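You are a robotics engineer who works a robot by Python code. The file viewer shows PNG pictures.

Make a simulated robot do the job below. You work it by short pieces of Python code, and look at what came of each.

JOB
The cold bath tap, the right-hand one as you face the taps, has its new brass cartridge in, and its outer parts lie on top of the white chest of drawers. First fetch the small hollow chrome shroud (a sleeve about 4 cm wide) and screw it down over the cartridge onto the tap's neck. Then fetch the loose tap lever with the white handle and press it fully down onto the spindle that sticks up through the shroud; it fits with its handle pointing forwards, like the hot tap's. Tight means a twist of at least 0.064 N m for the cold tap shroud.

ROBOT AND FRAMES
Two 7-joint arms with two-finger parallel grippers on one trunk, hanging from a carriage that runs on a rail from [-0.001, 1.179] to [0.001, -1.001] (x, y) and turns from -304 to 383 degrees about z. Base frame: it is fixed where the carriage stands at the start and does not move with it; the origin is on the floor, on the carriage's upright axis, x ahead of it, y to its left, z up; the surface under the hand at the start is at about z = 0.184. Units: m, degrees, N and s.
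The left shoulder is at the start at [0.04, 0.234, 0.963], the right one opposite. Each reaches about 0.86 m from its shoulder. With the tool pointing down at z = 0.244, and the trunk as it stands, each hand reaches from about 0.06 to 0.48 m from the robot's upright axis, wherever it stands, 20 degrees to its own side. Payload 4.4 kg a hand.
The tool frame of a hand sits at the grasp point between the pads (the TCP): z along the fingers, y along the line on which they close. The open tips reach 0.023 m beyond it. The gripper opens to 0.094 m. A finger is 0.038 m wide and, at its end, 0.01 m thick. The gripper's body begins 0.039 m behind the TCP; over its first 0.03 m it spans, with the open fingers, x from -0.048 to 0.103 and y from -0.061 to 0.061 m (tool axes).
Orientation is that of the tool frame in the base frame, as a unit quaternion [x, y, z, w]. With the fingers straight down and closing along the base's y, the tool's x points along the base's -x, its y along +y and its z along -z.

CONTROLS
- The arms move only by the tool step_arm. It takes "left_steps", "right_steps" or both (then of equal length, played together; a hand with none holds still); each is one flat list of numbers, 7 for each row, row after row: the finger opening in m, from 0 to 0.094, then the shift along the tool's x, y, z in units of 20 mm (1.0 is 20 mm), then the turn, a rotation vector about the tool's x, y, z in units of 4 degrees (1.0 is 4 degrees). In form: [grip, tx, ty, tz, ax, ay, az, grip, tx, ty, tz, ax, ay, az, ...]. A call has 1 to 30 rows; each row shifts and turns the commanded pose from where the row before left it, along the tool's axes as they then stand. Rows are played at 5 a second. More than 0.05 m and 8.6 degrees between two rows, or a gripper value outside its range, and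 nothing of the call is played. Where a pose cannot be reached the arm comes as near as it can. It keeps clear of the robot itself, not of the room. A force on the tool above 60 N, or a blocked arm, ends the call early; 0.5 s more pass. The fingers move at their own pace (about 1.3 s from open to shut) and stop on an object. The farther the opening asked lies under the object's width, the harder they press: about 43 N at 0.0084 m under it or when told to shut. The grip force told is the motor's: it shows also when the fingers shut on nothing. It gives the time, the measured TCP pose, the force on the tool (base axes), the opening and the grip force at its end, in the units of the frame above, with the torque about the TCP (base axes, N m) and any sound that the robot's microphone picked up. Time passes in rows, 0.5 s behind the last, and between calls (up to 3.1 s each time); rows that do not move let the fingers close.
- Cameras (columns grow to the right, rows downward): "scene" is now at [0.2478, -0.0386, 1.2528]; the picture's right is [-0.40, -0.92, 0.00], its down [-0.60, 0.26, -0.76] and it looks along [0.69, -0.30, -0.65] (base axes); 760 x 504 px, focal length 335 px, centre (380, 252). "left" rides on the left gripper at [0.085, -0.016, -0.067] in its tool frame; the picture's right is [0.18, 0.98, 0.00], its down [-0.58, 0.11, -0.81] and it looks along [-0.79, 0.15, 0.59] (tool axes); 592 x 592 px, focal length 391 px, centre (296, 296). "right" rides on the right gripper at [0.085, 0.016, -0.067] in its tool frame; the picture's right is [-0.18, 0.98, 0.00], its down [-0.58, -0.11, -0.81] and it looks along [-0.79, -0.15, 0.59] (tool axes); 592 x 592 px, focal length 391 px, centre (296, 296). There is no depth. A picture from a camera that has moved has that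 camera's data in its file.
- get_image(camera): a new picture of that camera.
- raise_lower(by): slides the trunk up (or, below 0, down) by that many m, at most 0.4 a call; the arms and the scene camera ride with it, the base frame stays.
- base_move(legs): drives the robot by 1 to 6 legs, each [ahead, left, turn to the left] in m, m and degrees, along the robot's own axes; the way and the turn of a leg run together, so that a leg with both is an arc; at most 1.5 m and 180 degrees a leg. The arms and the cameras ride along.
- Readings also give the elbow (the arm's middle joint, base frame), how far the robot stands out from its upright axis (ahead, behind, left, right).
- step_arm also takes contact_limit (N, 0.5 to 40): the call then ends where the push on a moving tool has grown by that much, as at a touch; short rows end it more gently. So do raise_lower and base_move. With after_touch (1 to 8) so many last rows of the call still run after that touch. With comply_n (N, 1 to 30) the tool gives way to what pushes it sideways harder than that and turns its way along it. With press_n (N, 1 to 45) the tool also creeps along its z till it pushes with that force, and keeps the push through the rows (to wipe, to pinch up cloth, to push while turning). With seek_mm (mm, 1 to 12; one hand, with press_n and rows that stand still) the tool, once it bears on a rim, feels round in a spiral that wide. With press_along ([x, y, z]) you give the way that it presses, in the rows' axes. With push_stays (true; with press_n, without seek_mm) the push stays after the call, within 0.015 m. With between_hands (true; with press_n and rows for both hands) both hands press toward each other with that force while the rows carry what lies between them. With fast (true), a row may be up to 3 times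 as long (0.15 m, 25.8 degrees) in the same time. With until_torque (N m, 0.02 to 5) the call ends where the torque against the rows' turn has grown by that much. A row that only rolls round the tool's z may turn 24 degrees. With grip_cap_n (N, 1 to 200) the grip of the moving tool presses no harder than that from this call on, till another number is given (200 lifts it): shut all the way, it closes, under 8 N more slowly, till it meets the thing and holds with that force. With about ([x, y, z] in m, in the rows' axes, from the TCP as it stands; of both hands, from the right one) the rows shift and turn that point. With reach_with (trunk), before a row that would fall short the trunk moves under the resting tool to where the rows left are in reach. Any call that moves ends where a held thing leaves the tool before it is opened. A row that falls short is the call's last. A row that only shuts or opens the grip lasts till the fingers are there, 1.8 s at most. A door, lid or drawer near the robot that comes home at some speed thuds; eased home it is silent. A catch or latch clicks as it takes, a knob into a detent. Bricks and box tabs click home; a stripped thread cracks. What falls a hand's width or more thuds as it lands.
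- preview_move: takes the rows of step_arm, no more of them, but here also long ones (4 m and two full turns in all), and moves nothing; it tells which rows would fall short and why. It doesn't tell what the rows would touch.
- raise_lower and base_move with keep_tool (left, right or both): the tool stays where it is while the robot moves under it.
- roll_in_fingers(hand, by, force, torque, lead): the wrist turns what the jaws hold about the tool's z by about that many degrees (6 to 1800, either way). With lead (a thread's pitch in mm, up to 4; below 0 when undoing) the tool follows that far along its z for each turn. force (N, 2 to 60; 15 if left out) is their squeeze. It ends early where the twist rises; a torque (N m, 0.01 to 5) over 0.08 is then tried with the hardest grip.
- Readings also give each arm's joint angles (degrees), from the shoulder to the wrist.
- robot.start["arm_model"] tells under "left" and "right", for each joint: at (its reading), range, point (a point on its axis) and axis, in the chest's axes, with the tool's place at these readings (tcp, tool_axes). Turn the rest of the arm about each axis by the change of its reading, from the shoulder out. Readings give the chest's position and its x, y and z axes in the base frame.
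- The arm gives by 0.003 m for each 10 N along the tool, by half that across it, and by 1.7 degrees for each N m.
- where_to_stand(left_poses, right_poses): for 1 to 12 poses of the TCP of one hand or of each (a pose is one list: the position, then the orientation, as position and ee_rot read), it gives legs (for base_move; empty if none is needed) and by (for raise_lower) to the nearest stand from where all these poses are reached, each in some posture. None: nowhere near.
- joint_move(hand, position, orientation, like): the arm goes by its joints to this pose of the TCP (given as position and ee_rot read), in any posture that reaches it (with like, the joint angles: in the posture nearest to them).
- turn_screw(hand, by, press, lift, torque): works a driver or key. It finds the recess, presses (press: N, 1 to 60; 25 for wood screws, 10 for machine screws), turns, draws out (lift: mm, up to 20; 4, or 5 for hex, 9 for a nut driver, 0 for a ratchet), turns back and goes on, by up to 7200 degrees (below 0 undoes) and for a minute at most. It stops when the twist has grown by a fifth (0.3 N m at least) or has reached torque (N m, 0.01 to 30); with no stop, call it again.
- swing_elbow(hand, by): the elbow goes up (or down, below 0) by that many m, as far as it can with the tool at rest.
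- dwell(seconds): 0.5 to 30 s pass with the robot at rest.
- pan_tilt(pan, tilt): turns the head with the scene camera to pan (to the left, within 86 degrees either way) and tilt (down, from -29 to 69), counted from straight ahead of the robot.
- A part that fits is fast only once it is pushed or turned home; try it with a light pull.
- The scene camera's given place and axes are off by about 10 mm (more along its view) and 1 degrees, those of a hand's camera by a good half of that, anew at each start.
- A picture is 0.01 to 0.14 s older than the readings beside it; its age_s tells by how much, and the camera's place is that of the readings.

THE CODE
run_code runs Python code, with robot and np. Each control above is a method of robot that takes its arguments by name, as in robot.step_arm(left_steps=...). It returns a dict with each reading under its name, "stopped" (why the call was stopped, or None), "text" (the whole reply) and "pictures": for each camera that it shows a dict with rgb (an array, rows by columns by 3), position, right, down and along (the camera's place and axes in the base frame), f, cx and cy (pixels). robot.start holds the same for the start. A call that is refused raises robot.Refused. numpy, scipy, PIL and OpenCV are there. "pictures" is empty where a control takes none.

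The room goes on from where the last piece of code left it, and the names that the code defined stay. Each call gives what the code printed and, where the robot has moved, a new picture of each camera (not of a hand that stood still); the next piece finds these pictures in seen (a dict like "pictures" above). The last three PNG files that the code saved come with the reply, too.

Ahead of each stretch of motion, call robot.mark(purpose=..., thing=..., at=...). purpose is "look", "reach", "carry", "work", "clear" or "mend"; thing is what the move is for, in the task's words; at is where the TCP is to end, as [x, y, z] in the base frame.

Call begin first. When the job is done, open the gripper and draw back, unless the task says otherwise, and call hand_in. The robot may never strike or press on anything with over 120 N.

Request:
begin()

```text
The code runs in /workdir/runs/start0.
time_s: 0.0
left_position: [0.5114, 0.0331, 0.944]
left_ee_rot: [0.001, 1.0, 0.0, -0.001]
left_force: [0.6, -0.4, 0.1]
left_wrist_torque: [0.0, -0.02, 0.0]
left_gripper_width: 0.0942
left_grasp_force: 0.0
left_joint angles: [88.6, 16.0, -64.5, 92.1, 89.5, -115.2, 75.8]
left_elbow: [0.4092, 0.3063, 0.9656]
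right_position: [0.4281, -0.3808, 0.8919]
right_ee_rot: [0.0, 1.0, -0.001, 0.0]
right_force: [-0.1, 0.2, -0.2]
right_wrist_torque: [0.04, 0.01, -0.04]
right_gripper_width: 0.0939
right_grasp_force: 0.0
right_joint angles: [65.9, 67.1, -44.0, 116.2, 92.0, -115.2, 45.8]
right_elbow: [0.2006, -0.5682, 0.9163]
trunk travel left (down, up): [-0.26, 0.51]
robot x, y, heading: [0.0002, 0.0013, 0.1]
stands out: [0.559, 0.094, 0.386, 0.652]
chest position: [-0.0001, 0.0001, 0.9627]
chest axes: [[1.0, 0.0, 0.0], [0.0, 1.0, 0.0], [0.0, 0.0, 1.0]]
head pan, tilt: [-23.7, 40.8]
at 0 s; pictures: scene, right, left
```

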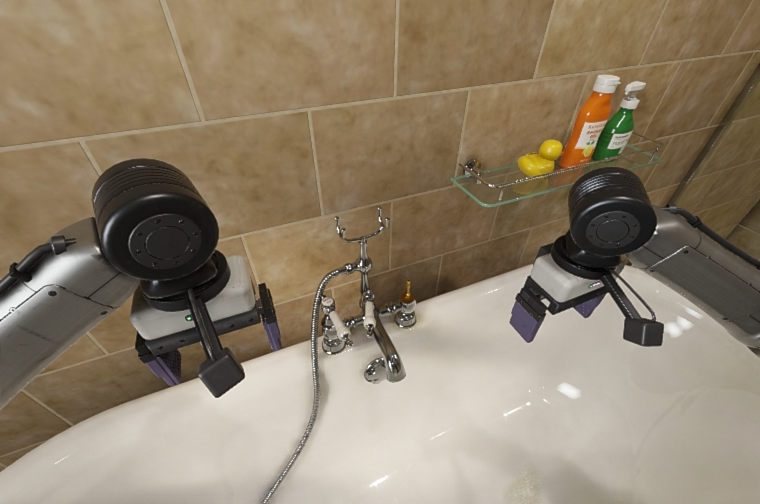

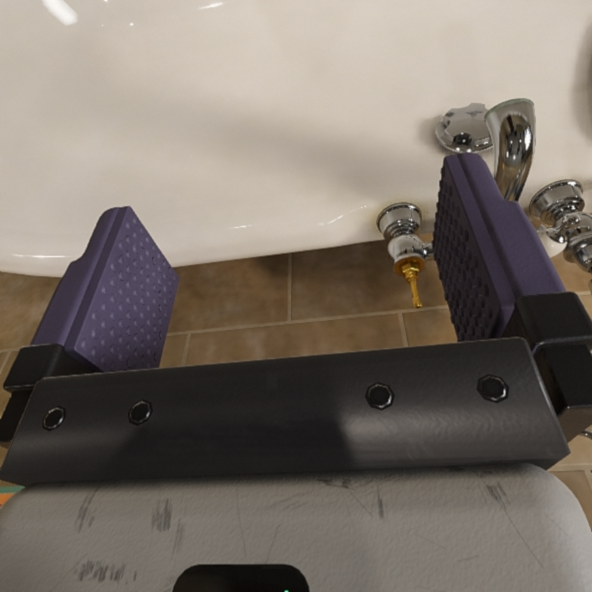

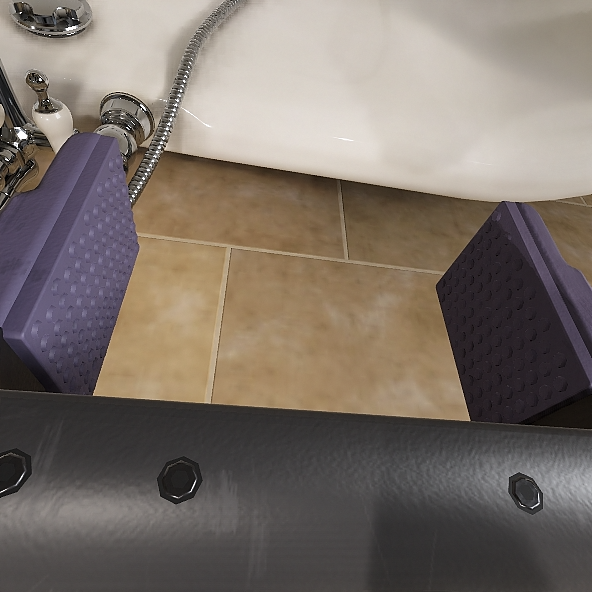

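```python
import json
from PIL import Image
s=robot.start
for k,v in s.items():
    if k not in('pictures','text'): print(k,v)
for c,p in s['pictures'].items():
    print(c,{k:v for k,v in p.items() if k!='rgb'})
P0=s['pictures']
def crop(p,box,scale,name):
    im=Image.fromarray(np.asarray(p['rgb']).astype(np.uint8)).crop(box)
    im=im.resize((int(im.width*scale),int(im.height*scale)),Image.LANCZOS); im.save(name)
crop(P0['scene'],(300,190,440,400),5,'a.png')
crop(P0['right'],(340,170,470,330),6,'b.png')
```

```text
stopped None
time_s 0.0
left_position [0.5114, 0.0331, 0.944]
left_ee_rot [0.001, 1.0, 0.0, -0.001]
left_force [0.6, -0.4, 0.1]
left_wrist_torque [0.0, -0.02, 0.0]
left_gripper_width 0.0942
left_grasp_force 0.0
left_joint angles [88.6, 16.0, -64.5, 92.1, 89.5, -115.2, 75.8]
left_elbow [0.4092, 0.3063, 0.9656]
right_position [0.4281, -0.3808, 0.8919]
right_ee_rot [0.0, 1.0, -0.001, 0.0]
right_force [-0.1, 0.2, -0.2]
right_wrist_torque [0.04, 0.01, -0.04]
right_gripper_width 0.0939
right_grasp_force 0.0
right_joint angles [65.9, 67.1, -44.0, 116.2, 92.0, -115.2, 45.8]
right_elbow [0.2006, -0.5682, 0.9163]
trunk travel left (down, up) [-0.26, 0.51]
robot x, y, heading [0.0002, 0.0013, 0.1]
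stands out [0.559, 0.094, 0.386, 0.652]
chest position [-0.0001, 0.0001, 0.9627]
chest axes [[1.0, 0.0, 0.0], [0.0, 1.0, 0.0], [0.0, 0.0, 1.0]]
head pan, tilt [-23.7, 40.8]
arm_model {'left': {'at': [88.58, 15.95, -64.5, 92.07, 89.5, -115.17, 75.75], 'range': [[-66.0, 170.0], [-23.0, 147.0], [-147.0, 147.0], [2.0, 144.0], [-164.0, 164.0], [-115.0, 115.0], [-172.0, 172.0]], 'point': [[0.04, 0.1614, 0.0], [0.04, 0.2344, 0.0], [0.148, 0.2652, -0.0026], [0.4081, 0.3102, 0.0044], [0.4617, 0.2264, 0.0484], [0.5112, 0.0322, 0.1424], [0.5112, 0.0322, 0.0874]], 'axis': [[0.0, -1.0, 0.0], [0.0247, 0.0, 0.9997], [-0.9612, -0.2749, 0.0237], [0.096, -0.4139, -0.9053], [-0.2237, 0.8772, -0.4248], [-0.9691, -0.2469, 0.0005], [0.0006, -0.0005, 1.0]], 'slides': [False, False, False, False, False, False, False], 'tcp': [0.5111, 0.0323, -0.0196], 'tool_axes': [[-1.0, -0.0008, 0.0006], [-0.0008, 1.0, 0.0005], [-0.0006, 0.0005, -1.0]]}, 'right': {'at': [65.93, 67.08, -44.04, 116.2, 91.96, -115.17, 45.78], 'range': [[-66.0, 170.0], [-23.0, 147.0], [-147.0, 147.0], [2.0, 144.0], [-164.0, 164.0], [-115.0, 115.0], [-172.0, 172.0]], 'point': [[0.04, -0.1614, 0.0], [0.04, -0.2343, 0.0], [0.08, -0.3378, -0.0178], [0.2006, -0.5708, -0.0471], [0.2884, -0.5253, -0.0019], [0.428, -0.3815, 0.0922], [0.428, -0.3815, 0.0372]], 'axis': [[0.0, -1.0, 0.0], [-0.4078, 0.0, -0.9131], [0.3556, -0.921, -0.1588], [-0.321, -0.28, 0.9048], [0.6306, 0.6496, 0.4247], [0.7172, -0.6969, 0.0011], [0.0004, -0.0011, -1.0]], 'slides': [False, False, False, False, False, False, False], 'tcp': [0.428, -0.3817, -0.0698], 'tool_axes': [[-1.0, -0.0006, -0.0004], [-0.0006, 1.0, -0.0011], [0.0004, -0.0011, -1.0]]}}
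scene {'position': array([ 0.2478, -0.0386,  1.2528]), 'right': array([-0.4024, -0.9155,  0.    ]), 'down': array([-0.5981,  0.2629, -0.7571]), 'along': array([ 0.6931, -0.3046, -0.6533]), 'f': 334.8, 'cx': 380.0, 'cy': 252.0, 'age_s': 0.022}
right {'position': array([ 0.3433, -0.3652,  0.9595]), 'right': array([ 0.1845,  0.9828, -0.0022]), 'down': array([ 0.5805, -0.1071,  0.8072]), 'along': array([ 0.7931, -0.1502, -0.5902]), 'f': 391.3, 'cx': 296.0, 'cy': 296.0, 'age_s': 0.025}
left {'position': array([0.4263, 0.017 , 1.0099]), 'right': array([-1.853e-01,  9.827e-01,  7.000e-04]), 'down': array([0.5817, 0.1092, 0.806 ]), 'along': array([ 0.792 ,  0.1497, -0.5918]), 'f': 391.3, 'cx': 296.0, 'cy': 296.0, 'age_s': 0.047}
at 0 s; pictures: a.png, b.png
```

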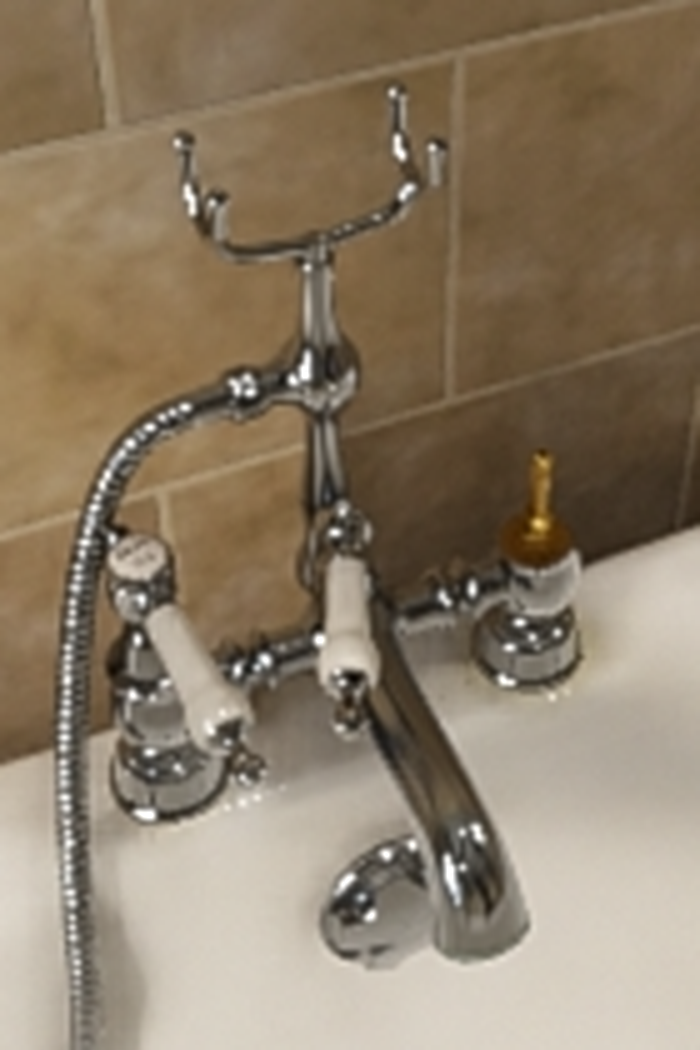

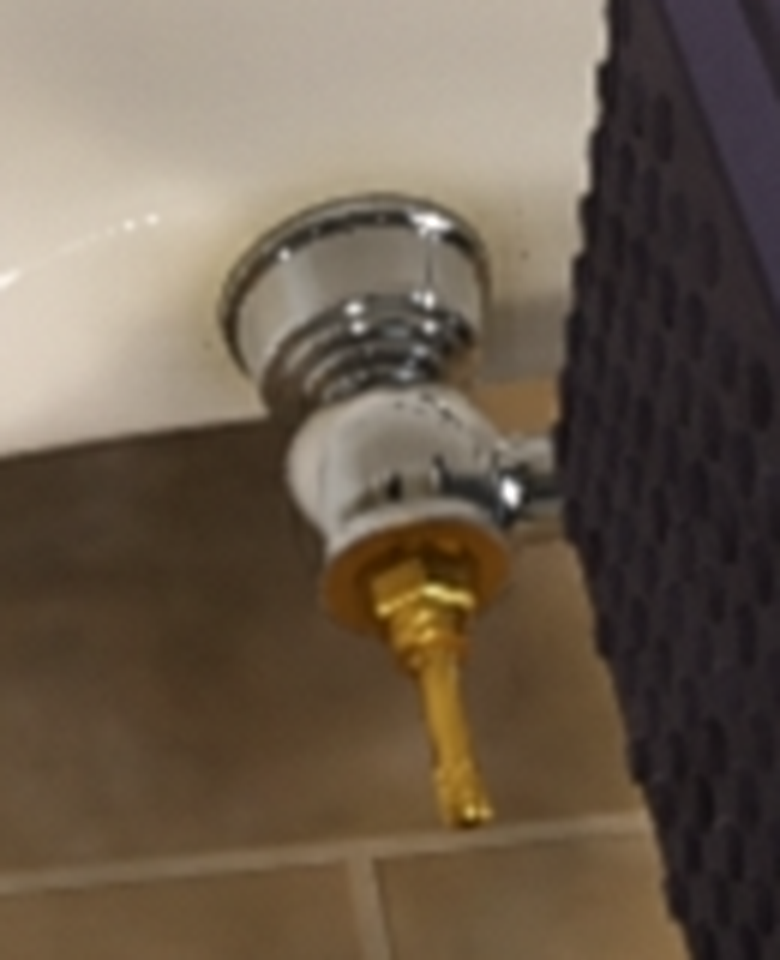

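```python
from scipy.spatial.transform import Rotation as R
import cv2
np.set_printoptions(precision=4,suppress=True)
def ray(p,u,v):
    d=np.array(p['along'])+np.array(p['right'])*(u-p['cx'])/p['f']+np.array(p['down'])*(v-p['cy'])/p['f']
    return np.array(p['position']),d/np.linalg.norm(d)
def tri(*obs):
    A=np.zeros((3,3));b=np.zeros(3);rs=[]
    for p,u,v in obs:
        o,d=ray(p,u,v);M=np.eye(3)-np.outer(d,d);A+=M;b+=M@o;rs.append((o,M))
    x=np.linalg.solve(A,b)
    return x,[round(float(np.linalg.norm(M@(x-o))),4) for o,M in rs]
def proj(p,x):
    d=np.array(x)-p['position'];z=d@p['along']
    return np.array([p['cx']+p['f']*(d@p['right'])/z,p['cy']+p['f']*(d@p['down'])/z])
def onz(p,u,v,z):
    o,d=ray(p,u,v);return o+d*(z-o[2])/d[2]
print('tip',tri((P0['scene'],300+542/5,190+455/5),(P0['right'],340+468/6,170+815/6)))
print('flange',tri((P0['scene'],300+535/5,190+540/5),(P0['right'],340+417/6,170+575/6)))
print('base',tri((P0['scene'],300+527/5,190+650/5),(P0['right'],340+355/6,170+300/6)))
robot.mark(purpose='look',thing='white chest of drawers',at=s['right_position'])
r=robot.pan_tilt(pan=80,tilt=30)
print(r['text'])
```

```text
tip (array([ 0.693 , -0.3024,  0.7275]), [0.0013, 0.0013])
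flange (array([ 0.6926, -0.3019,  0.673 ]), [0.0017, 0.0017])
base (array([ 0.6914, -0.3014,  0.5974]), [0.0038, 0.0038])
time_s: 2.2
left_position: [0.5114, 0.0331, 0.944]
left_ee_rot: [0.001, 1.0, 0.0, -0.001]
left_force: [-0.1, -0.7, 0.0]
left_wrist_torque: [-0.01, 0.01, 0.0]
left_gripper_width: 0.0942
left_grasp_force: 0.1
left_joint angles: [88.6, 16.0, -64.5, 92.1, 89.5, -115.2, 75.8]
left_elbow: [0.4092, 0.3063, 0.9656]
right_position: [0.4281, -0.3808, 0.8919]
right_ee_rot: [0.0, 1.0, -0.001, 0.0]
right_force: [0.7, 0.2, -0.2]
right_wrist_torque: [0.02, 0.05, 0.02]
right_gripper_width: 0.0939
right_grasp_force: 0.0
right_joint angles: [65.9, 67.1, -44.0, 116.2, 92.0, -115.2, 45.8]
right_elbow: [0.2006, -0.5682, 0.9163]
trunk travel left (down, up): [-0.26, 0.51]
robot x, y, heading: [0.0002, 0.0013, 0.1]
stands out: [0.559, 0.094, 0.386, 0.652]
chest position: [-0.0001, 0.0001, 0.9627]
chest axes: [[1.0, 0.0, 0.0], [0.0, 1.0, 0.0], [0.0, 0.0, 1.0]]
head pan, tilt: [79.9, 30.0]
at 2 s; pictures: scene
```

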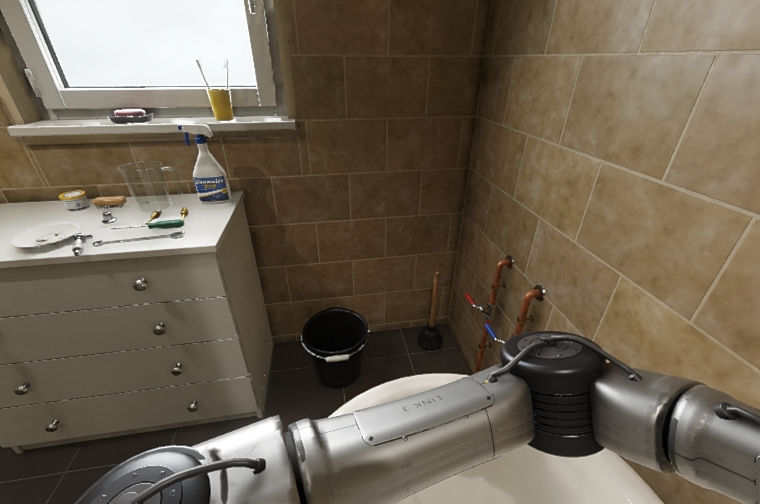

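```python
P1=seen['scene']
print({k:v for k,v in P1.items() if k!='rgb'})
crop(P1,(0,150,250,290),5,'a.png')
for z in (0.75,0.8,0.85,0.9):
    print(z,[onz(P1,*uv,z) for uv in [(216,248),(243,192),(108,220),(78,245),(0,262)]])
print(onz(P1,263,418,0),onz(P1,274,343,0),onz(P1,447,322,0),onz(P1,18,453,0))
```

```text
{'position': array([0.1781, 0.1019, 1.2717]), 'right': array([ 0.9845, -0.1751,  0.    ]), 'down': array([-0.0875, -0.4921, -0.8661]), 'along': array([ 0.1517,  0.8527, -0.4998]), 'f': 334.8, 'cx': 380.0, 'cy': 252.0, 'age_s': 0.024}
0.75 [array([-0.1731,  1.1085,  0.75  ]), array([-0.1784,  1.6349,  0.75  ]), array([-0.6223,  1.4055,  0.75  ]), array([-0.6174,  1.2076,  0.75  ]), array([-0.7829,  1.1308,  0.75  ])]
0.8 [array([-0.1395,  1.012 ,  0.8   ]), array([-0.1442,  1.488 ,  0.8   ]), array([-0.5456,  1.2805,  0.8   ]), array([-0.5412,  1.1017,  0.8   ]), array([-0.6908,  1.0322,  0.8   ])]
0.85 [array([-0.1058,  0.9155,  0.85  ]), array([-0.1101,  1.341 ,  0.85  ]), array([-0.4689,  1.1556,  0.85  ]), array([-0.4649,  0.9957,  0.85  ]), array([-0.5987,  0.9336,  0.85  ])]
0.9 [array([-0.0721,  0.8191,  0.9   ]), array([-0.0759,  1.1941,  0.9   ]), array([-0.3921,  1.0307,  0.9   ]), array([-0.3887,  0.8897,  0.9   ]), array([-0.5066,  0.835 ,  0.9   ])]
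[-0.1445  1.0187  0.    ] [-0.1398  1.4414  0.    ] [0.7952 1.4369 0.    ] [-1.0257  1.0329  0.    ]
at 2 s; pictures: a.png
```

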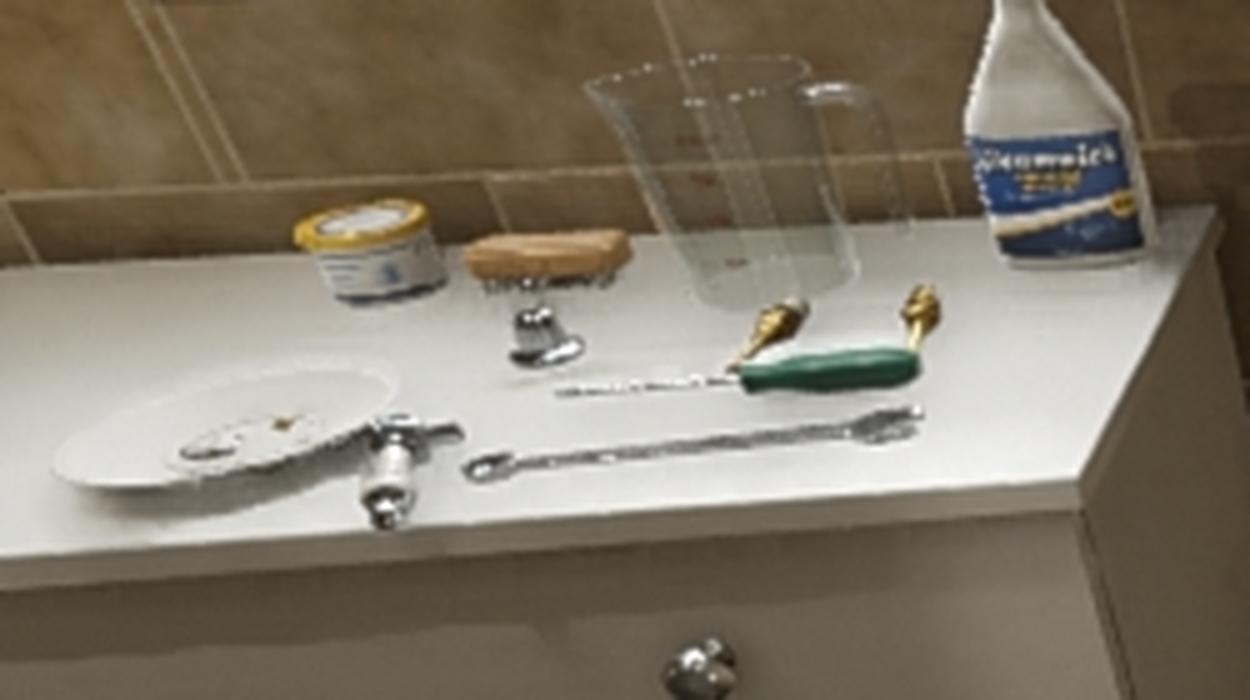

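```python
def onax(p,u,v,i,val):
    o,d=ray(p,u,v);return o+d*(val-o[i])/d[i]
S=P0['scene']
def sc(u,v): return (300+u/5,190+v/5)
for n,uv in dict(hot_top=(140,556),hot_base=(168,785),cold_base=(527,650),tip=(542,455),ball=(318,372),fork=(318,245),pRb=(396,90),pRf=(437,147),pLb=(183,140),pLf=(217,200),midR=(410,185),midL=(205,225),div=(345,525)).items():
    print(n,onax(S,*sc(*uv),0,0.693),onax(S,*sc(*uv),0,0.67),onax(S,*sc(*uv),0,0.716))
# wall: tile joints seen from both
print('tile',tri((S,441,255),(P0['right'],290,322)),tri((S,389,270),(P0['right'],400,311)))
print('hot handle tip',tri((S,*sc(248,768)),(P0['left'],36,79)))
print('hot base',tri((S,*sc(168,785)),(P0['left'],127,113),(P0['right'],557,200)))
print('shelf',[onax(S,u,v,0,x) for u,v,x in [(450,179,.79),(487,208,.68),(660,160,.68)]])
crop(P0['left'],(0,40,200,240),4,'b.png')
```

```text
hot_top [ 0.693  -0.1211  0.743 ] [ 0.67   -0.1169  0.7694] [ 0.716  -0.1254  0.7167]
hot_base [ 0.693  -0.1179  0.5855] [ 0.67   -0.1138  0.6199] [ 0.716 -0.122  0.551]
cold_base [ 0.693  -0.3024  0.5888] [ 0.67   -0.2888  0.6231] [ 0.716  -0.3161  0.5545]
tip [ 0.693  -0.3022  0.7257] [ 0.67   -0.2886  0.7529] [ 0.716  -0.3158  0.6984]
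ball [ 0.693  -0.1998  0.8136] [ 0.67   -0.1914  0.8363] [ 0.716  -0.2081  0.7909]
fork [ 0.693  -0.2019  0.8754] [ 0.67   -0.1935  0.8949] [ 0.716  -0.2103  0.8559]
pRb [ 0.693  -0.2328  0.9337] [ 0.67   -0.2227  0.9502] [ 0.716  -0.2428  0.9172]
pRf [ 0.693  -0.2487  0.9053] [ 0.67   -0.2379  0.9232] [ 0.716  -0.2596  0.8873]
pLb [ 0.693  -0.156   0.9344] [ 0.67   -0.15    0.9509] [ 0.716  -0.1621  0.918 ]
pLf [ 0.693  -0.1658  0.9067] [ 0.67   -0.1592  0.9246] [ 0.716  -0.1724  0.8888]
midR [ 0.693  -0.2382  0.8915] [ 0.67   -0.2279  0.9102] [ 0.716  -0.2485  0.8728]
midL [ 0.693  -0.1607  0.8975] [ 0.67   -0.1544  0.9158] [ 0.716  -0.167   0.8791]
div [ 0.693  -0.2089  0.722 ] [ 0.67   -0.2001  0.7494] [ 0.716  -0.2177  0.6946]
tile (array([ 0.7978, -0.4589,  0.6637]), [0.0016, 0.0016]) (array([ 0.8032, -0.3079,  0.6609]), [0.0007, 0.0007])
hot handle tip (array([ 0.5774, -0.1257,  0.7485]), [0.0018, 0.0018])
hot base (array([ 0.6877, -0.1211,  0.5975]), [0.005, 0.0054, 0.0081])
shelf [array([ 0.79  , -0.4444,  0.8948]), array([ 0.68  , -0.4632,  0.8806]), array([ 0.68  , -0.9865,  0.8834])]
at 2 s; pictures: b.png
```

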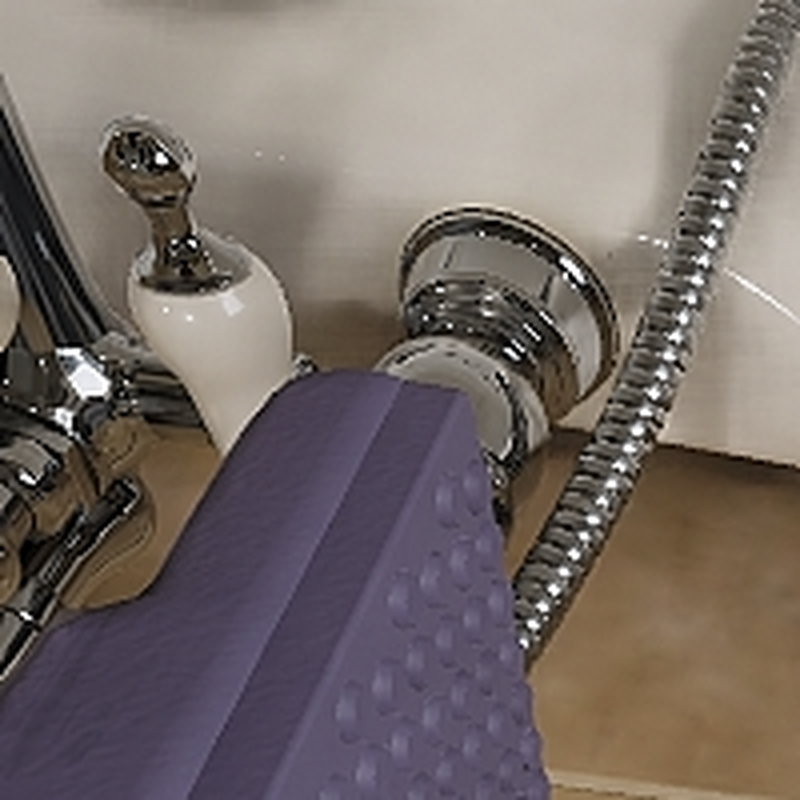

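```python
AM=s['arm_model']
def fk(hand,q,chest=(0,0,0),head=0):
    m=AM[hand];Rc=np.eye(3);t=np.zeros(3);pts=[];axs=[]
    for i in range(7):
        p=Rc@np.array(m['point'][i])+t;a=Rc@np.array(m['axis'][i]);a/=np.linalg.norm(a)
        pts.append(p);axs.append(a)
        Ri=R.from_rotvec(a*np.radians(q[i]-m['at'][i])).as_matrix()
        Rc=Ri@Rc;t=Ri@(t-p)+p
    tcp=Rc@np.array(m['tcp'])+t;T=Rc@np.array(m['tool_axes']).T
    H=R.from_euler('z',head,degrees=True).as_matrix();c=np.array(chest)
    return H@tcp+c,H@T,np.array(pts)@H.T+c,np.array(axs)@H.T
print(fk('left',s['left_joint angles'],s['chest position'])[:2])
print(fk('right',[0]*7)) ;print(fk('left',[0]*7))
r=robot.preview_move(right_steps=[0.094,0,5,5,0,0,0]);print(r)
def quat(x,z):
    z=np.array(z,float);z/=np.linalg.norm(z);x=np.array(x,float);x-=z*(x@z);x/=np.linalg.norm(x)
    return R.from_matrix(np.c_[x,np.cross(z,x),z]).as_quat()
print(robot.where_to_stand(left_poses=[[-0.546,1.28,0.83,*quat([.5,-.8,0],[0,0,-1])]],right_poses=[[-0.54,1.09,0.825,*quat([0,-1,0],[0,0,-1])]])['text'])
print(robot.where_to_stand(left_poses=[[0.693,-0.302,0.70,*quat([-1,-1,0],[0,0,-1])]])['text'])
print(robot.where_to_stand(right_poses=[[0.693,-0.302,0.70,*quat([-1,-1,0],[0,0,-1])],[0.65,-0.31,0.74,*quat([-1,0,0],[0,1,0])]])['text'])
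crop(S,(60,140,320,420),4,'a.png');crop(S,(490,150,760,370),4,'b.png')
print('sill',[onax(P1,u,v,1,y) for u,v in [(295,124),(10,130),(222,120),(200,60),(197,126)] for y in (1.38,1.44)])
print('profile',[onax(S,u,v,0,0.8) for u,v in [(680,190),(755,85)]])
```

```text
(array([0.511 , 0.0328, 0.9433]), array([[-1.    , -0.0021, -0.0002],
       [-0.0021,  1.    ,  0.0011],
       [ 0.0002,  0.0011, -1.    ]]))
(array([ 0.0401, -0.2342, -0.862 ]), array([[-1.    , -0.    ,  0.0002],
       [-0.    ,  1.    ,  0.0002],
       [-0.0002,  0.0002, -1.    ]]), array([[ 0.04  , -0.1614,  0.    ],
       [ 0.04  , -0.2343,  0.    ],
       [ 0.0401, -0.2343, -0.1124],
       [ 0.0713, -0.2343, -0.3745],
       [ 0.04  , -0.2342, -0.4786],
       [ 0.0401, -0.2342, -0.7   ],
       [ 0.0401, -0.2342, -0.755 ]]), array([[ 0.    , -1.    ,  0.    ],
       [-1.    ,  0.    , -0.0001],
       [ 0.0001,  0.    , -1.    ],
       [ 0.0001, -1.    , -0.0001],
       [ 0.0001,  0.0001, -1.    ],
       [ 0.0002, -1.    , -0.0001],
       [ 0.0002,  0.0002, -1.    ]]))
(array([ 0.0401,  0.2344, -0.8621]), array([[-1.    , -0.    ,  0.0001],
       [-0.    ,  1.    ,  0.0001],
       [-0.0001,  0.0001, -1.    ]]), array([[ 0.04  ,  0.1614,  0.    ],
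       [ 0.04  ,  0.2344,  0.    ],
       [ 0.0401,  0.2343, -0.1123],
       [ 0.0713,  0.2343, -0.3745],
       [ 0.0401,  0.2343, -0.4787],
       [ 0.0401,  0.2343, -0.7001],
       [ 0.0401,  0.2344, -0.7551]]), array([[ 0.    , -1.    ,  0.    ],
       [ 1.    ,  0.    ,  0.0001],
       [-0.0001, -0.0001,  1.    ],
       [-0.0001, -1.    , -0.0001],
       [-0.0002, -0.0001,  1.    ],
       [-0.    , -1.    , -0.0001],
       [-0.0001, -0.0001,  1.    ]]))
{'stopped': None, 'text': 'every row is in reach', 'every row is in reach': '', 'pictures': {}}
legs: [[-0.0014, 1.1262, 0.0]]
by: 0.1
legs: [[0.0001, -0.0738, 0.0], [0.0, 0.0, -60.0]]
by: -0.1
legs: [[0.0001, -0.0738, 0.0], [0.0, 0.0, 30.0]]
by: -0.1
sill [array([0.1018, 1.38  , 1.0731]), array([0.0982, 1.44  , 1.0637]), array([-0.7651,  1.38  ,  1.0796]), array([-0.8094,  1.44  ,  1.0706]), array([-0.137 ,  1.38  ,  1.0925]), array([-0.1518,  1.44  ,  1.0841]), array([-0.1624,  1.38  ,  1.2685]), array([-0.1784,  1.44  ,  1.2683]), array([-0.2204,  1.38  ,  1.0757]), array([-0.2392,  1.44  ,  1.0665])]
profile [array([ 0.8   , -1.5006,  0.6136]), array([ 0.8   , -1.5308,  0.9713])]
at 2 s; pictures: scene, a.png, b.png
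```

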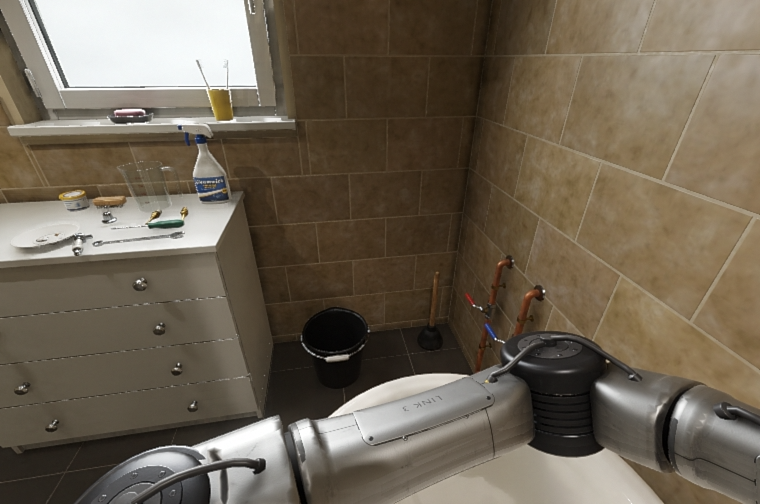

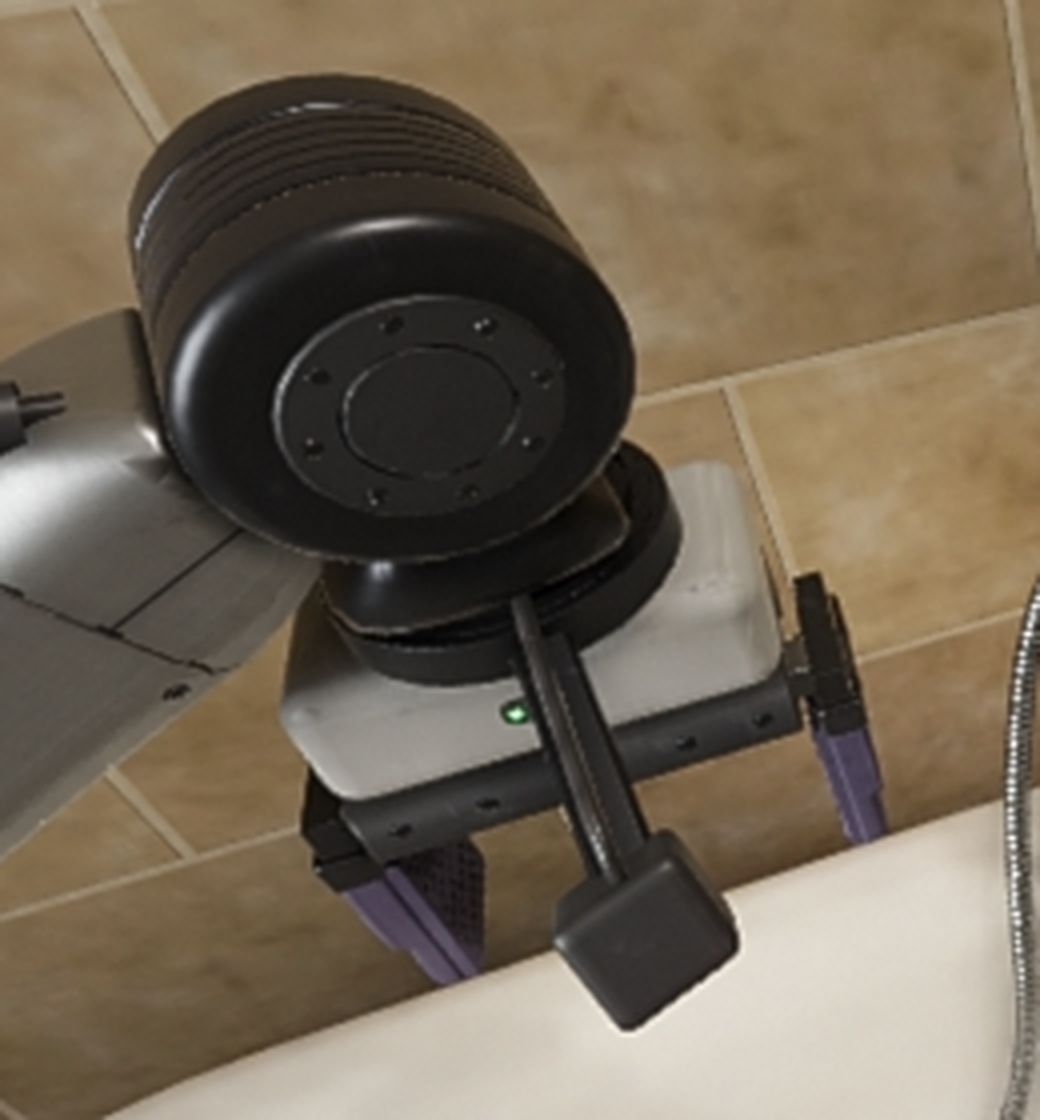

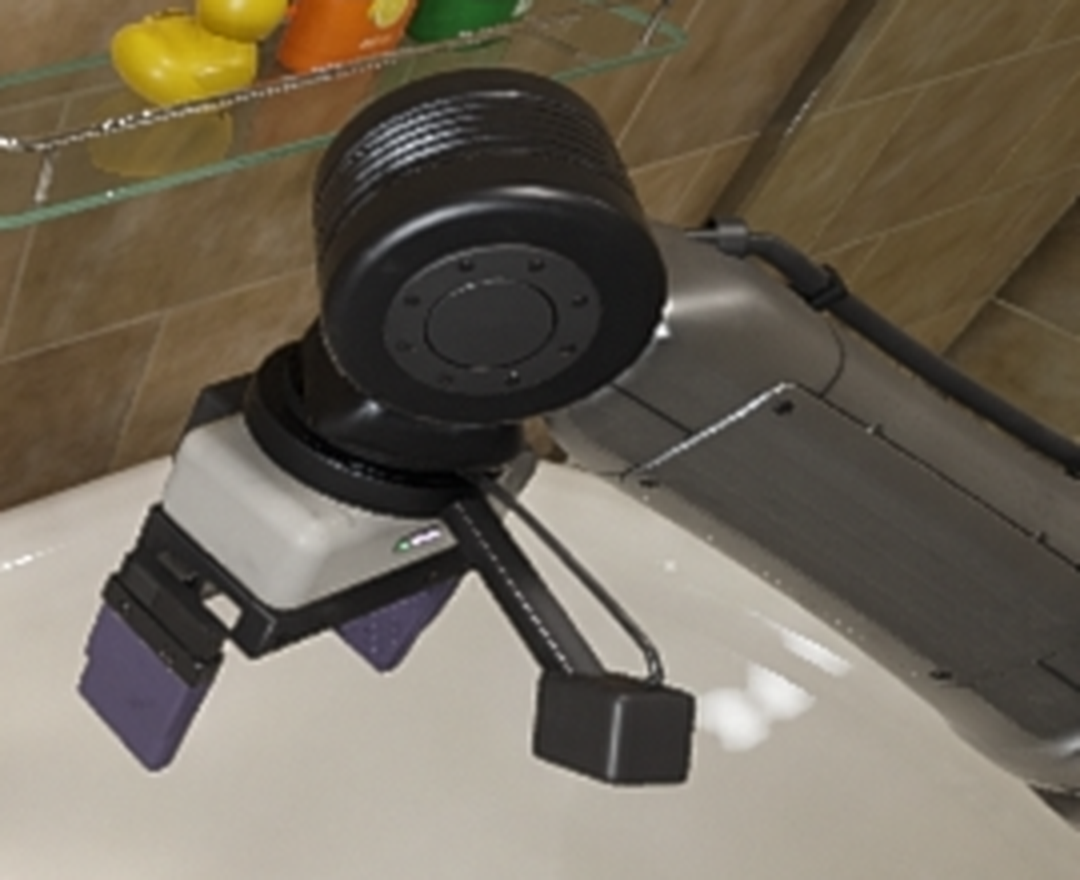

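```python
from PIL import ImageDraw
def overlay(p,box,scale,name,lines,cols=None):
    im=Image.fromarray(np.asarray(p['rgb']).astype(np.uint8)).crop(box)
    im=im.resize((int(im.width*scale),int(im.height*scale)),Image.LANCZOS);d=ImageDraw.Draw(im)
    for i,L in enumerate(lines):
        uv=[tuple((proj(p,x)-np.array(box[:2]))*scale) for x in L]
        c=(cols[i] if cols else ['red','lime','cyan','yellow','magenta'][i%5])
        if len(uv)==1: d.ellipse([uv[0][0]-3,uv[0][1]-3,uv[0][0]+3,uv[0][1]+3],outline=c)
        else: d.line(uv,fill=c,width=1)
    im.save(name)
def circ(c,a,r,n=40):
    a=np.array(a,float);a/=np.linalg.norm(a);u=np.cross(a,[0.3,0.5,0.81]);u/=np.linalg.norm(u);v=np.cross(a,u)
    return [np.array(c)+r*(np.cos(t)*u+np.sin(t)*v) for t in np.linspace(0,2*np.pi,n)]
def handlines(h,st):
    tcp,T,pts,axs=fk(h,st[h+'_joint angles'],st['chest position'],st['robot x, y, heading'][2])
    W=lambda x:tcp+T@np.array(x)
    L=[]
    for sg in(1,-1):
        L.append([W([.019,sg*.057,.023]),W([-.019,sg*.057,.023]),W([-.019,sg*.047,.023]),W([.019,sg*.047,.023]),W([.019,sg*.057,.023])])
        L.append(circ(pts[5]+sg*.036*axs[5],axs[5],.038))
    for z in(-.039,-.085):
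        L.append([W([a*.03,b*.052,z]) for a,b in[(1,1),(1,-1),(-1,-1),(-1,1),(1,1)]])
    L.append(circ(W([0,0,-.095]),T[:,2],.038))
    L.append([W([.085,-.016 if h=='left' else .016,-.067])])
    return L
overlay(S,(60,140,320,420),4,'a.png',handlines('left',s));overlay(S,(490,150,760,370),4,'b.png',handlines('right',s))
```

```text
at 2 s; pictures: a.png, b.png
```

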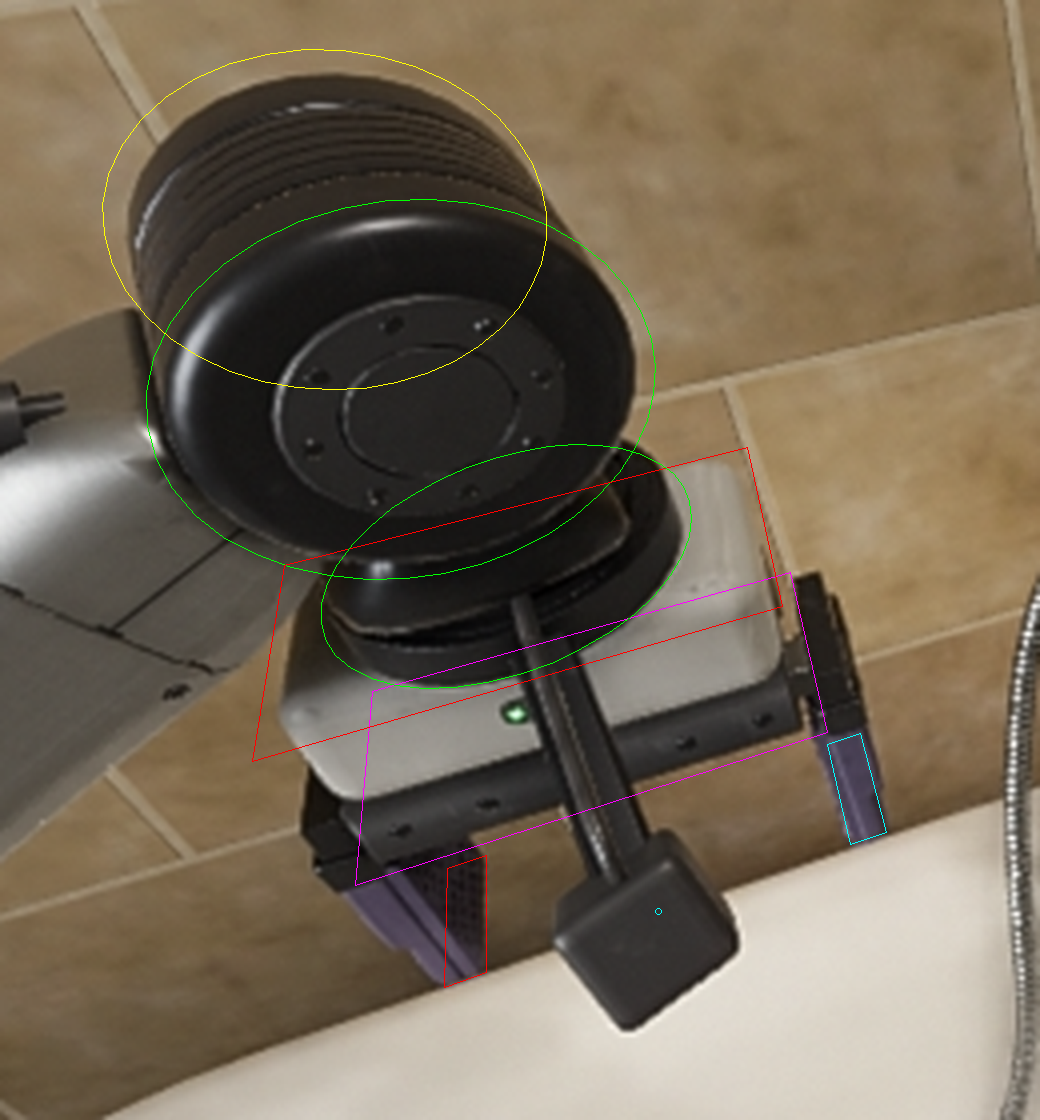

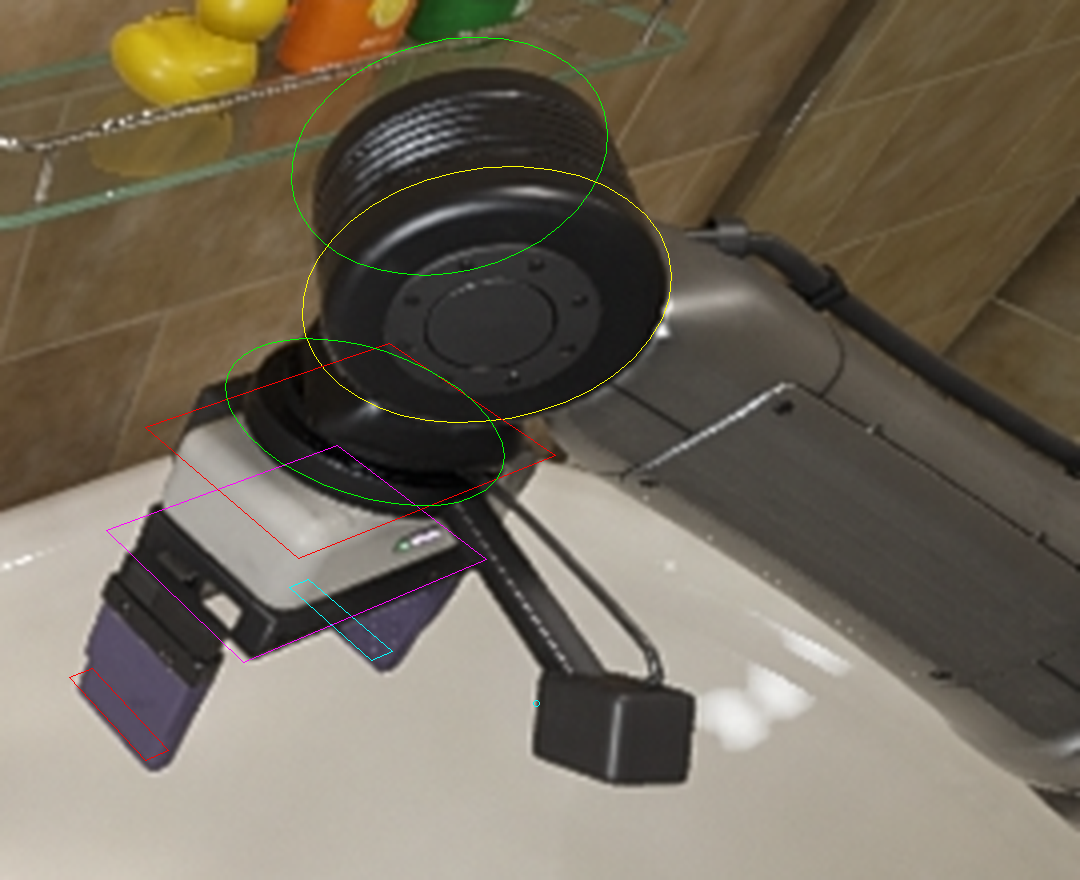

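```python
def brief(r,hands=('left','right')):
    global ST
    if 'left_position' in r: ST=r
    print('stopped:',r['stopped'],'t',r.get('time_s'),'robot',r.get('robot x, y, heading'),'chest',r.get('chest position'))
    for h in hands:
        print(h,*[f"{k}={r.get(h+'_'+k)}" for k in('position','ee_rot','force','wrist_torque','gripper_width','grasp_force','joint angles','elbow')])
    known=('left_','right_','time_s','trunk travel','robot x','stands out','chest ','head pan','text','pictures','stopped')
    for k,v in r.items():
        if not k.startswith(known): print('  *',k,v)
robot.mark(purpose='reach',thing='chrome shroud',at=[-0.546,1.28,0.83])
r=robot.raise_lower(by=0.2);brief(r,())
r=robot.base_move(legs=[[0,0.76,0],[0,0,102]]);brief(r,())
r=robot.pan_tilt(pan=50,tilt=48);brief(r)
```

```text
stopped: None t 5.3 robot [0.0002, 0.0013, 0.1] chest [0.0003, -0.0007, 1.1622]
stopped: None t 13.7 robot [0.0017, 0.752, 101.1] chest [-0.0007, 0.7502, 1.1633]
stopped: None t 15.0 robot [0.0017, 0.752, 101.1] chest [-0.0008, 0.7502, 1.1633]
left position=[-0.1301, 1.2458, 1.1434] ee_rot=[0.772, -0.636, 0.001, 0.0] force=[0.7, 0.3, -0.4] wrist_torque=[0.0, -0.01, 0.0] gripper_width=0.0942 grasp_force=0.1 joint angles=[88.6, 15.9, -64.5, 92.0, 89.5, -115.2, 75.7] elbow=[-0.3851, 1.0946, 1.166]
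right position=[0.2921, 1.2426, 1.0927] ee_rot=[0.771, -0.636, 0.001, -0.001] force=[-0.1, 0.7, -0.2] wrist_torque=[-0.01, 0.01, -0.01] gripper_width=0.0939 grasp_force=0.1 joint angles=[65.9, 67.1, -44.0, 116.2, 92.0, -115.2, 45.8] elbow=[0.521, 1.056, 1.1142]
at 15 s; pictures: scene, right, left
```

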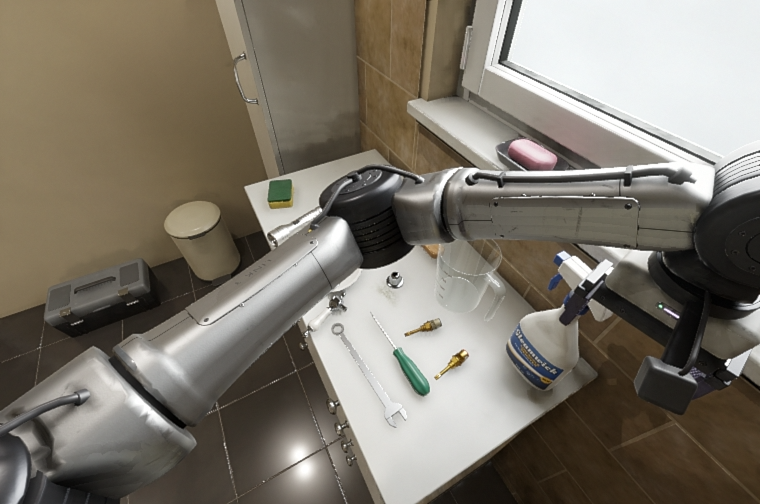

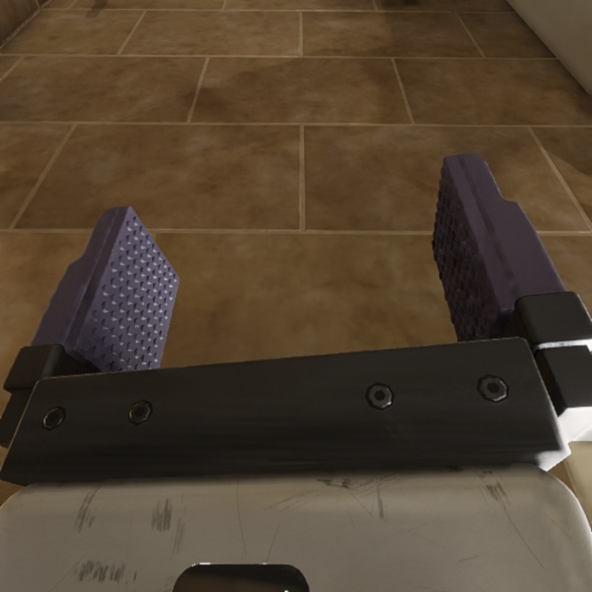

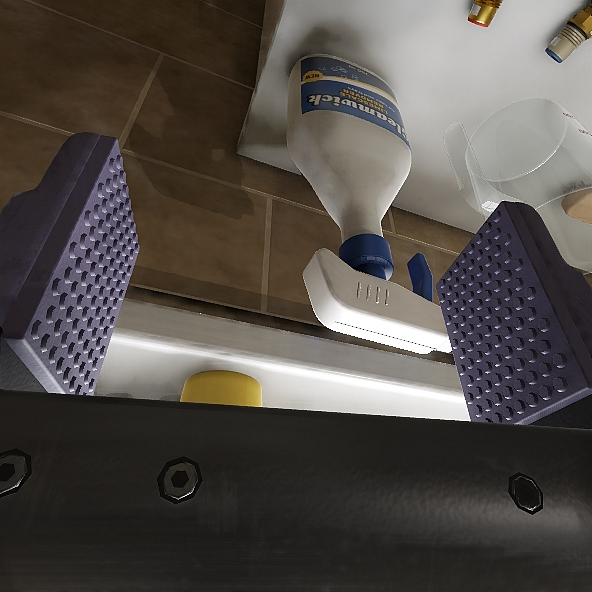

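```python
P2=dict(seen);S2=P2['scene']
crop(S2,(290,230,520,390),5,'a.png')
print('shroud top',tri((P1,535/5,150+310/5),(S2,395.5,274.5)))
print('lever hub',tri((P1,395/5,150+430/5),(S2,336,301)))
print('corner',tri((P1,243.5,191.5),(S2,598,376),(P2['left'],237,153)))
print('ring',tri((P1,488/5,150+468/5),(S2,338,329)))
print('cart end',tri((P1,927/5,150+292/5),(S2,466,353),(P2['left'],478,22)))
print('driver end',tri((P1,920/5,150+366/5),(S2,426,394)))
print('jug bottom',tri((P1,778/5,150+285/5),(S2,457,297),(P2['left'],518,140)))
print('spray top',tri((P1,209,127),(P2['left'],318,300)))
```

```text
shroud top (array([-0.4913,  1.2017,  0.8585]), [0.0011, 0.0011])
lever hub (array([-0.4992,  1.0608,  0.8467]), [0.0008, 0.0008])
corner (array([-0.13  ,  1.4292,  0.8216]), [0.0016, 0.0042, 0.0051])
ring (array([-0.448 ,  1.0397,  0.8289]), [0.0003, 0.0003])
cart end (array([-0.2773,  1.2281,  0.8451]), [0.0032, 0.0014, 0.0045])
driver end (array([-0.2503,  1.1221,  0.8367]), [0.0017, 0.0017])
jug bottom (array([-0.3966,  1.2989,  0.832 ]), [0.0033, 0.0047, 0.0074])
spray top (array([-0.1735,  1.33  ,  1.0804]), [0.0043, 0.0043])
at 15 s; pictures: a.png
```

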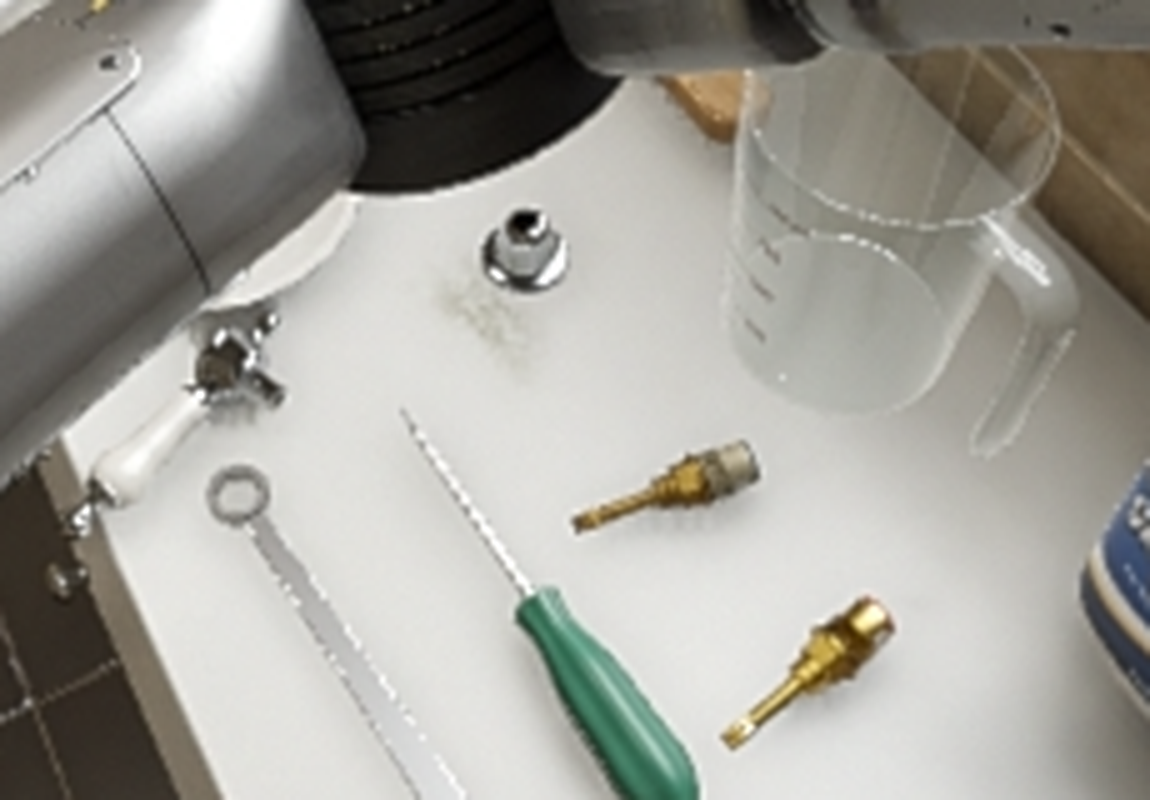

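```python
from scipy.spatial.transform import Slerp
from math import comb
def pose(h,st=None):
    st=st or ST
    return np.array(st[h+'_position'],float),R.from_quat(st[h+'_ee_rot'])
def ori(x,z): return R.from_quat(quat(x,z))
def down(b): return ori([np.cos(np.radians(b)),np.sin(np.radians(b)),0],[0,0,-1])
def rows_from(p,Q,poses,grips):
    out=[]
    for (p2,Q2),g in zip(poses,grips):
        out+=[float(g),*map(float,Q.inv().apply(p2-p)/0.02),*map(float,np.degrees((Q.inv()*Q2).as_rotvec())/4)]
        p,Q=p2,Q2
    return out
def curve(p,Q,ctrl,Q2,n,ease=True):
    C=np.array([p]+[np.array(c,float) for c in ctrl]);m=len(C)-1
    tt=np.linspace(0,1,400);B=sum(comb(m,k)*(tt**k*(1-tt)**(m-k))[:,None]*C[k] for k in range(m+1))
    L=np.r_[0,np.cumsum(np.linalg.norm(np.diff(B,axis=0),axis=1))]+tt*1e-9
    u=np.arange(1,n+1)/n
    if ease: u=0.4*u+0.6*(3*u**2-2*u**3)
    u=np.clip(u,0,1);sl=Slerp([0,1],R.concatenate([Q,Q2]))
    return [(np.array([np.interp(x*L[-1],L,B[:,k]) for k in range(3)]),sl(x)) for x in u]
def plan(h,ctrl,Q2,n,g,ease=True):
    p,Q=pose(h)
    ps=curve(p,Q,ctrl,Q if Q2 is None else Q2,n,ease)
    return rows_from(p,Q,ps,[g]*n if np.isscalar(g) else g)
for uv in [(752,130),(850,212),(950,225),(1058,130)]:
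    print('jug rim',onz(S2,290+uv[0]/5,230+uv[1]/5,0.96))
print('handle top',tri((P1,815/5,150+92/5),(S2,290+990/5,230+225/5)),'spout',onz(P1,587/5,150+87/5,0.96))
SH=np.array([-0.4913,1.2017,0.8585])
rows=plan('left',[[-0.28,1.17,1.12],[-0.50,1.17,1.10],[SH[0]-0.003,SH[1]-0.006,0.945]],down(-55),18,0.06)
pv=robot.preview_move(left_steps=rows)['text'];print(pv)
if pv.startswith('every'):
    robot.mark(purpose='reach',thing='chrome shroud',at=[SH[0],SH[1],0.858])
    r=robot.step_arm(left_steps=rows);brief(r,('left',))
```

```text
jug rim [-0.4227  1.2558  0.96  ]
jug rim [-0.3727  1.2636  0.96  ]
jug rim [-0.3503  1.2917  0.96  ]
jug rim [-0.3661  1.3581  0.96  ]
handle top (array([-0.3399,  1.3062,  0.9586]), [0.004, 0.004]) spout [-0.4858  1.3383  0.96  ]
every row is in reach
stopped: None t 19.2 robot [0.0017, 0.752, 101.1] chest [-0.0008, 0.7502, 1.1638]
left position=[-0.4954, 1.1944, 0.9453] ee_rot=[0.886, -0.463, 0.002, 0.001] force=[-0.7, 0.0, 0.2] wrist_torque=[0.0, -0.02, -0.01] gripper_width=0.0603 grasp_force=0.0 joint angles=[80.4, 61.8, -85.6, 94.5, 85.3, -86.4, 56.4] elbow=[-0.5866, 0.8815, 1.1296]
  * left joints allow a turn about the tool's z of [230.0, -110.0]
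at 19 s; pictures: scene, left
```

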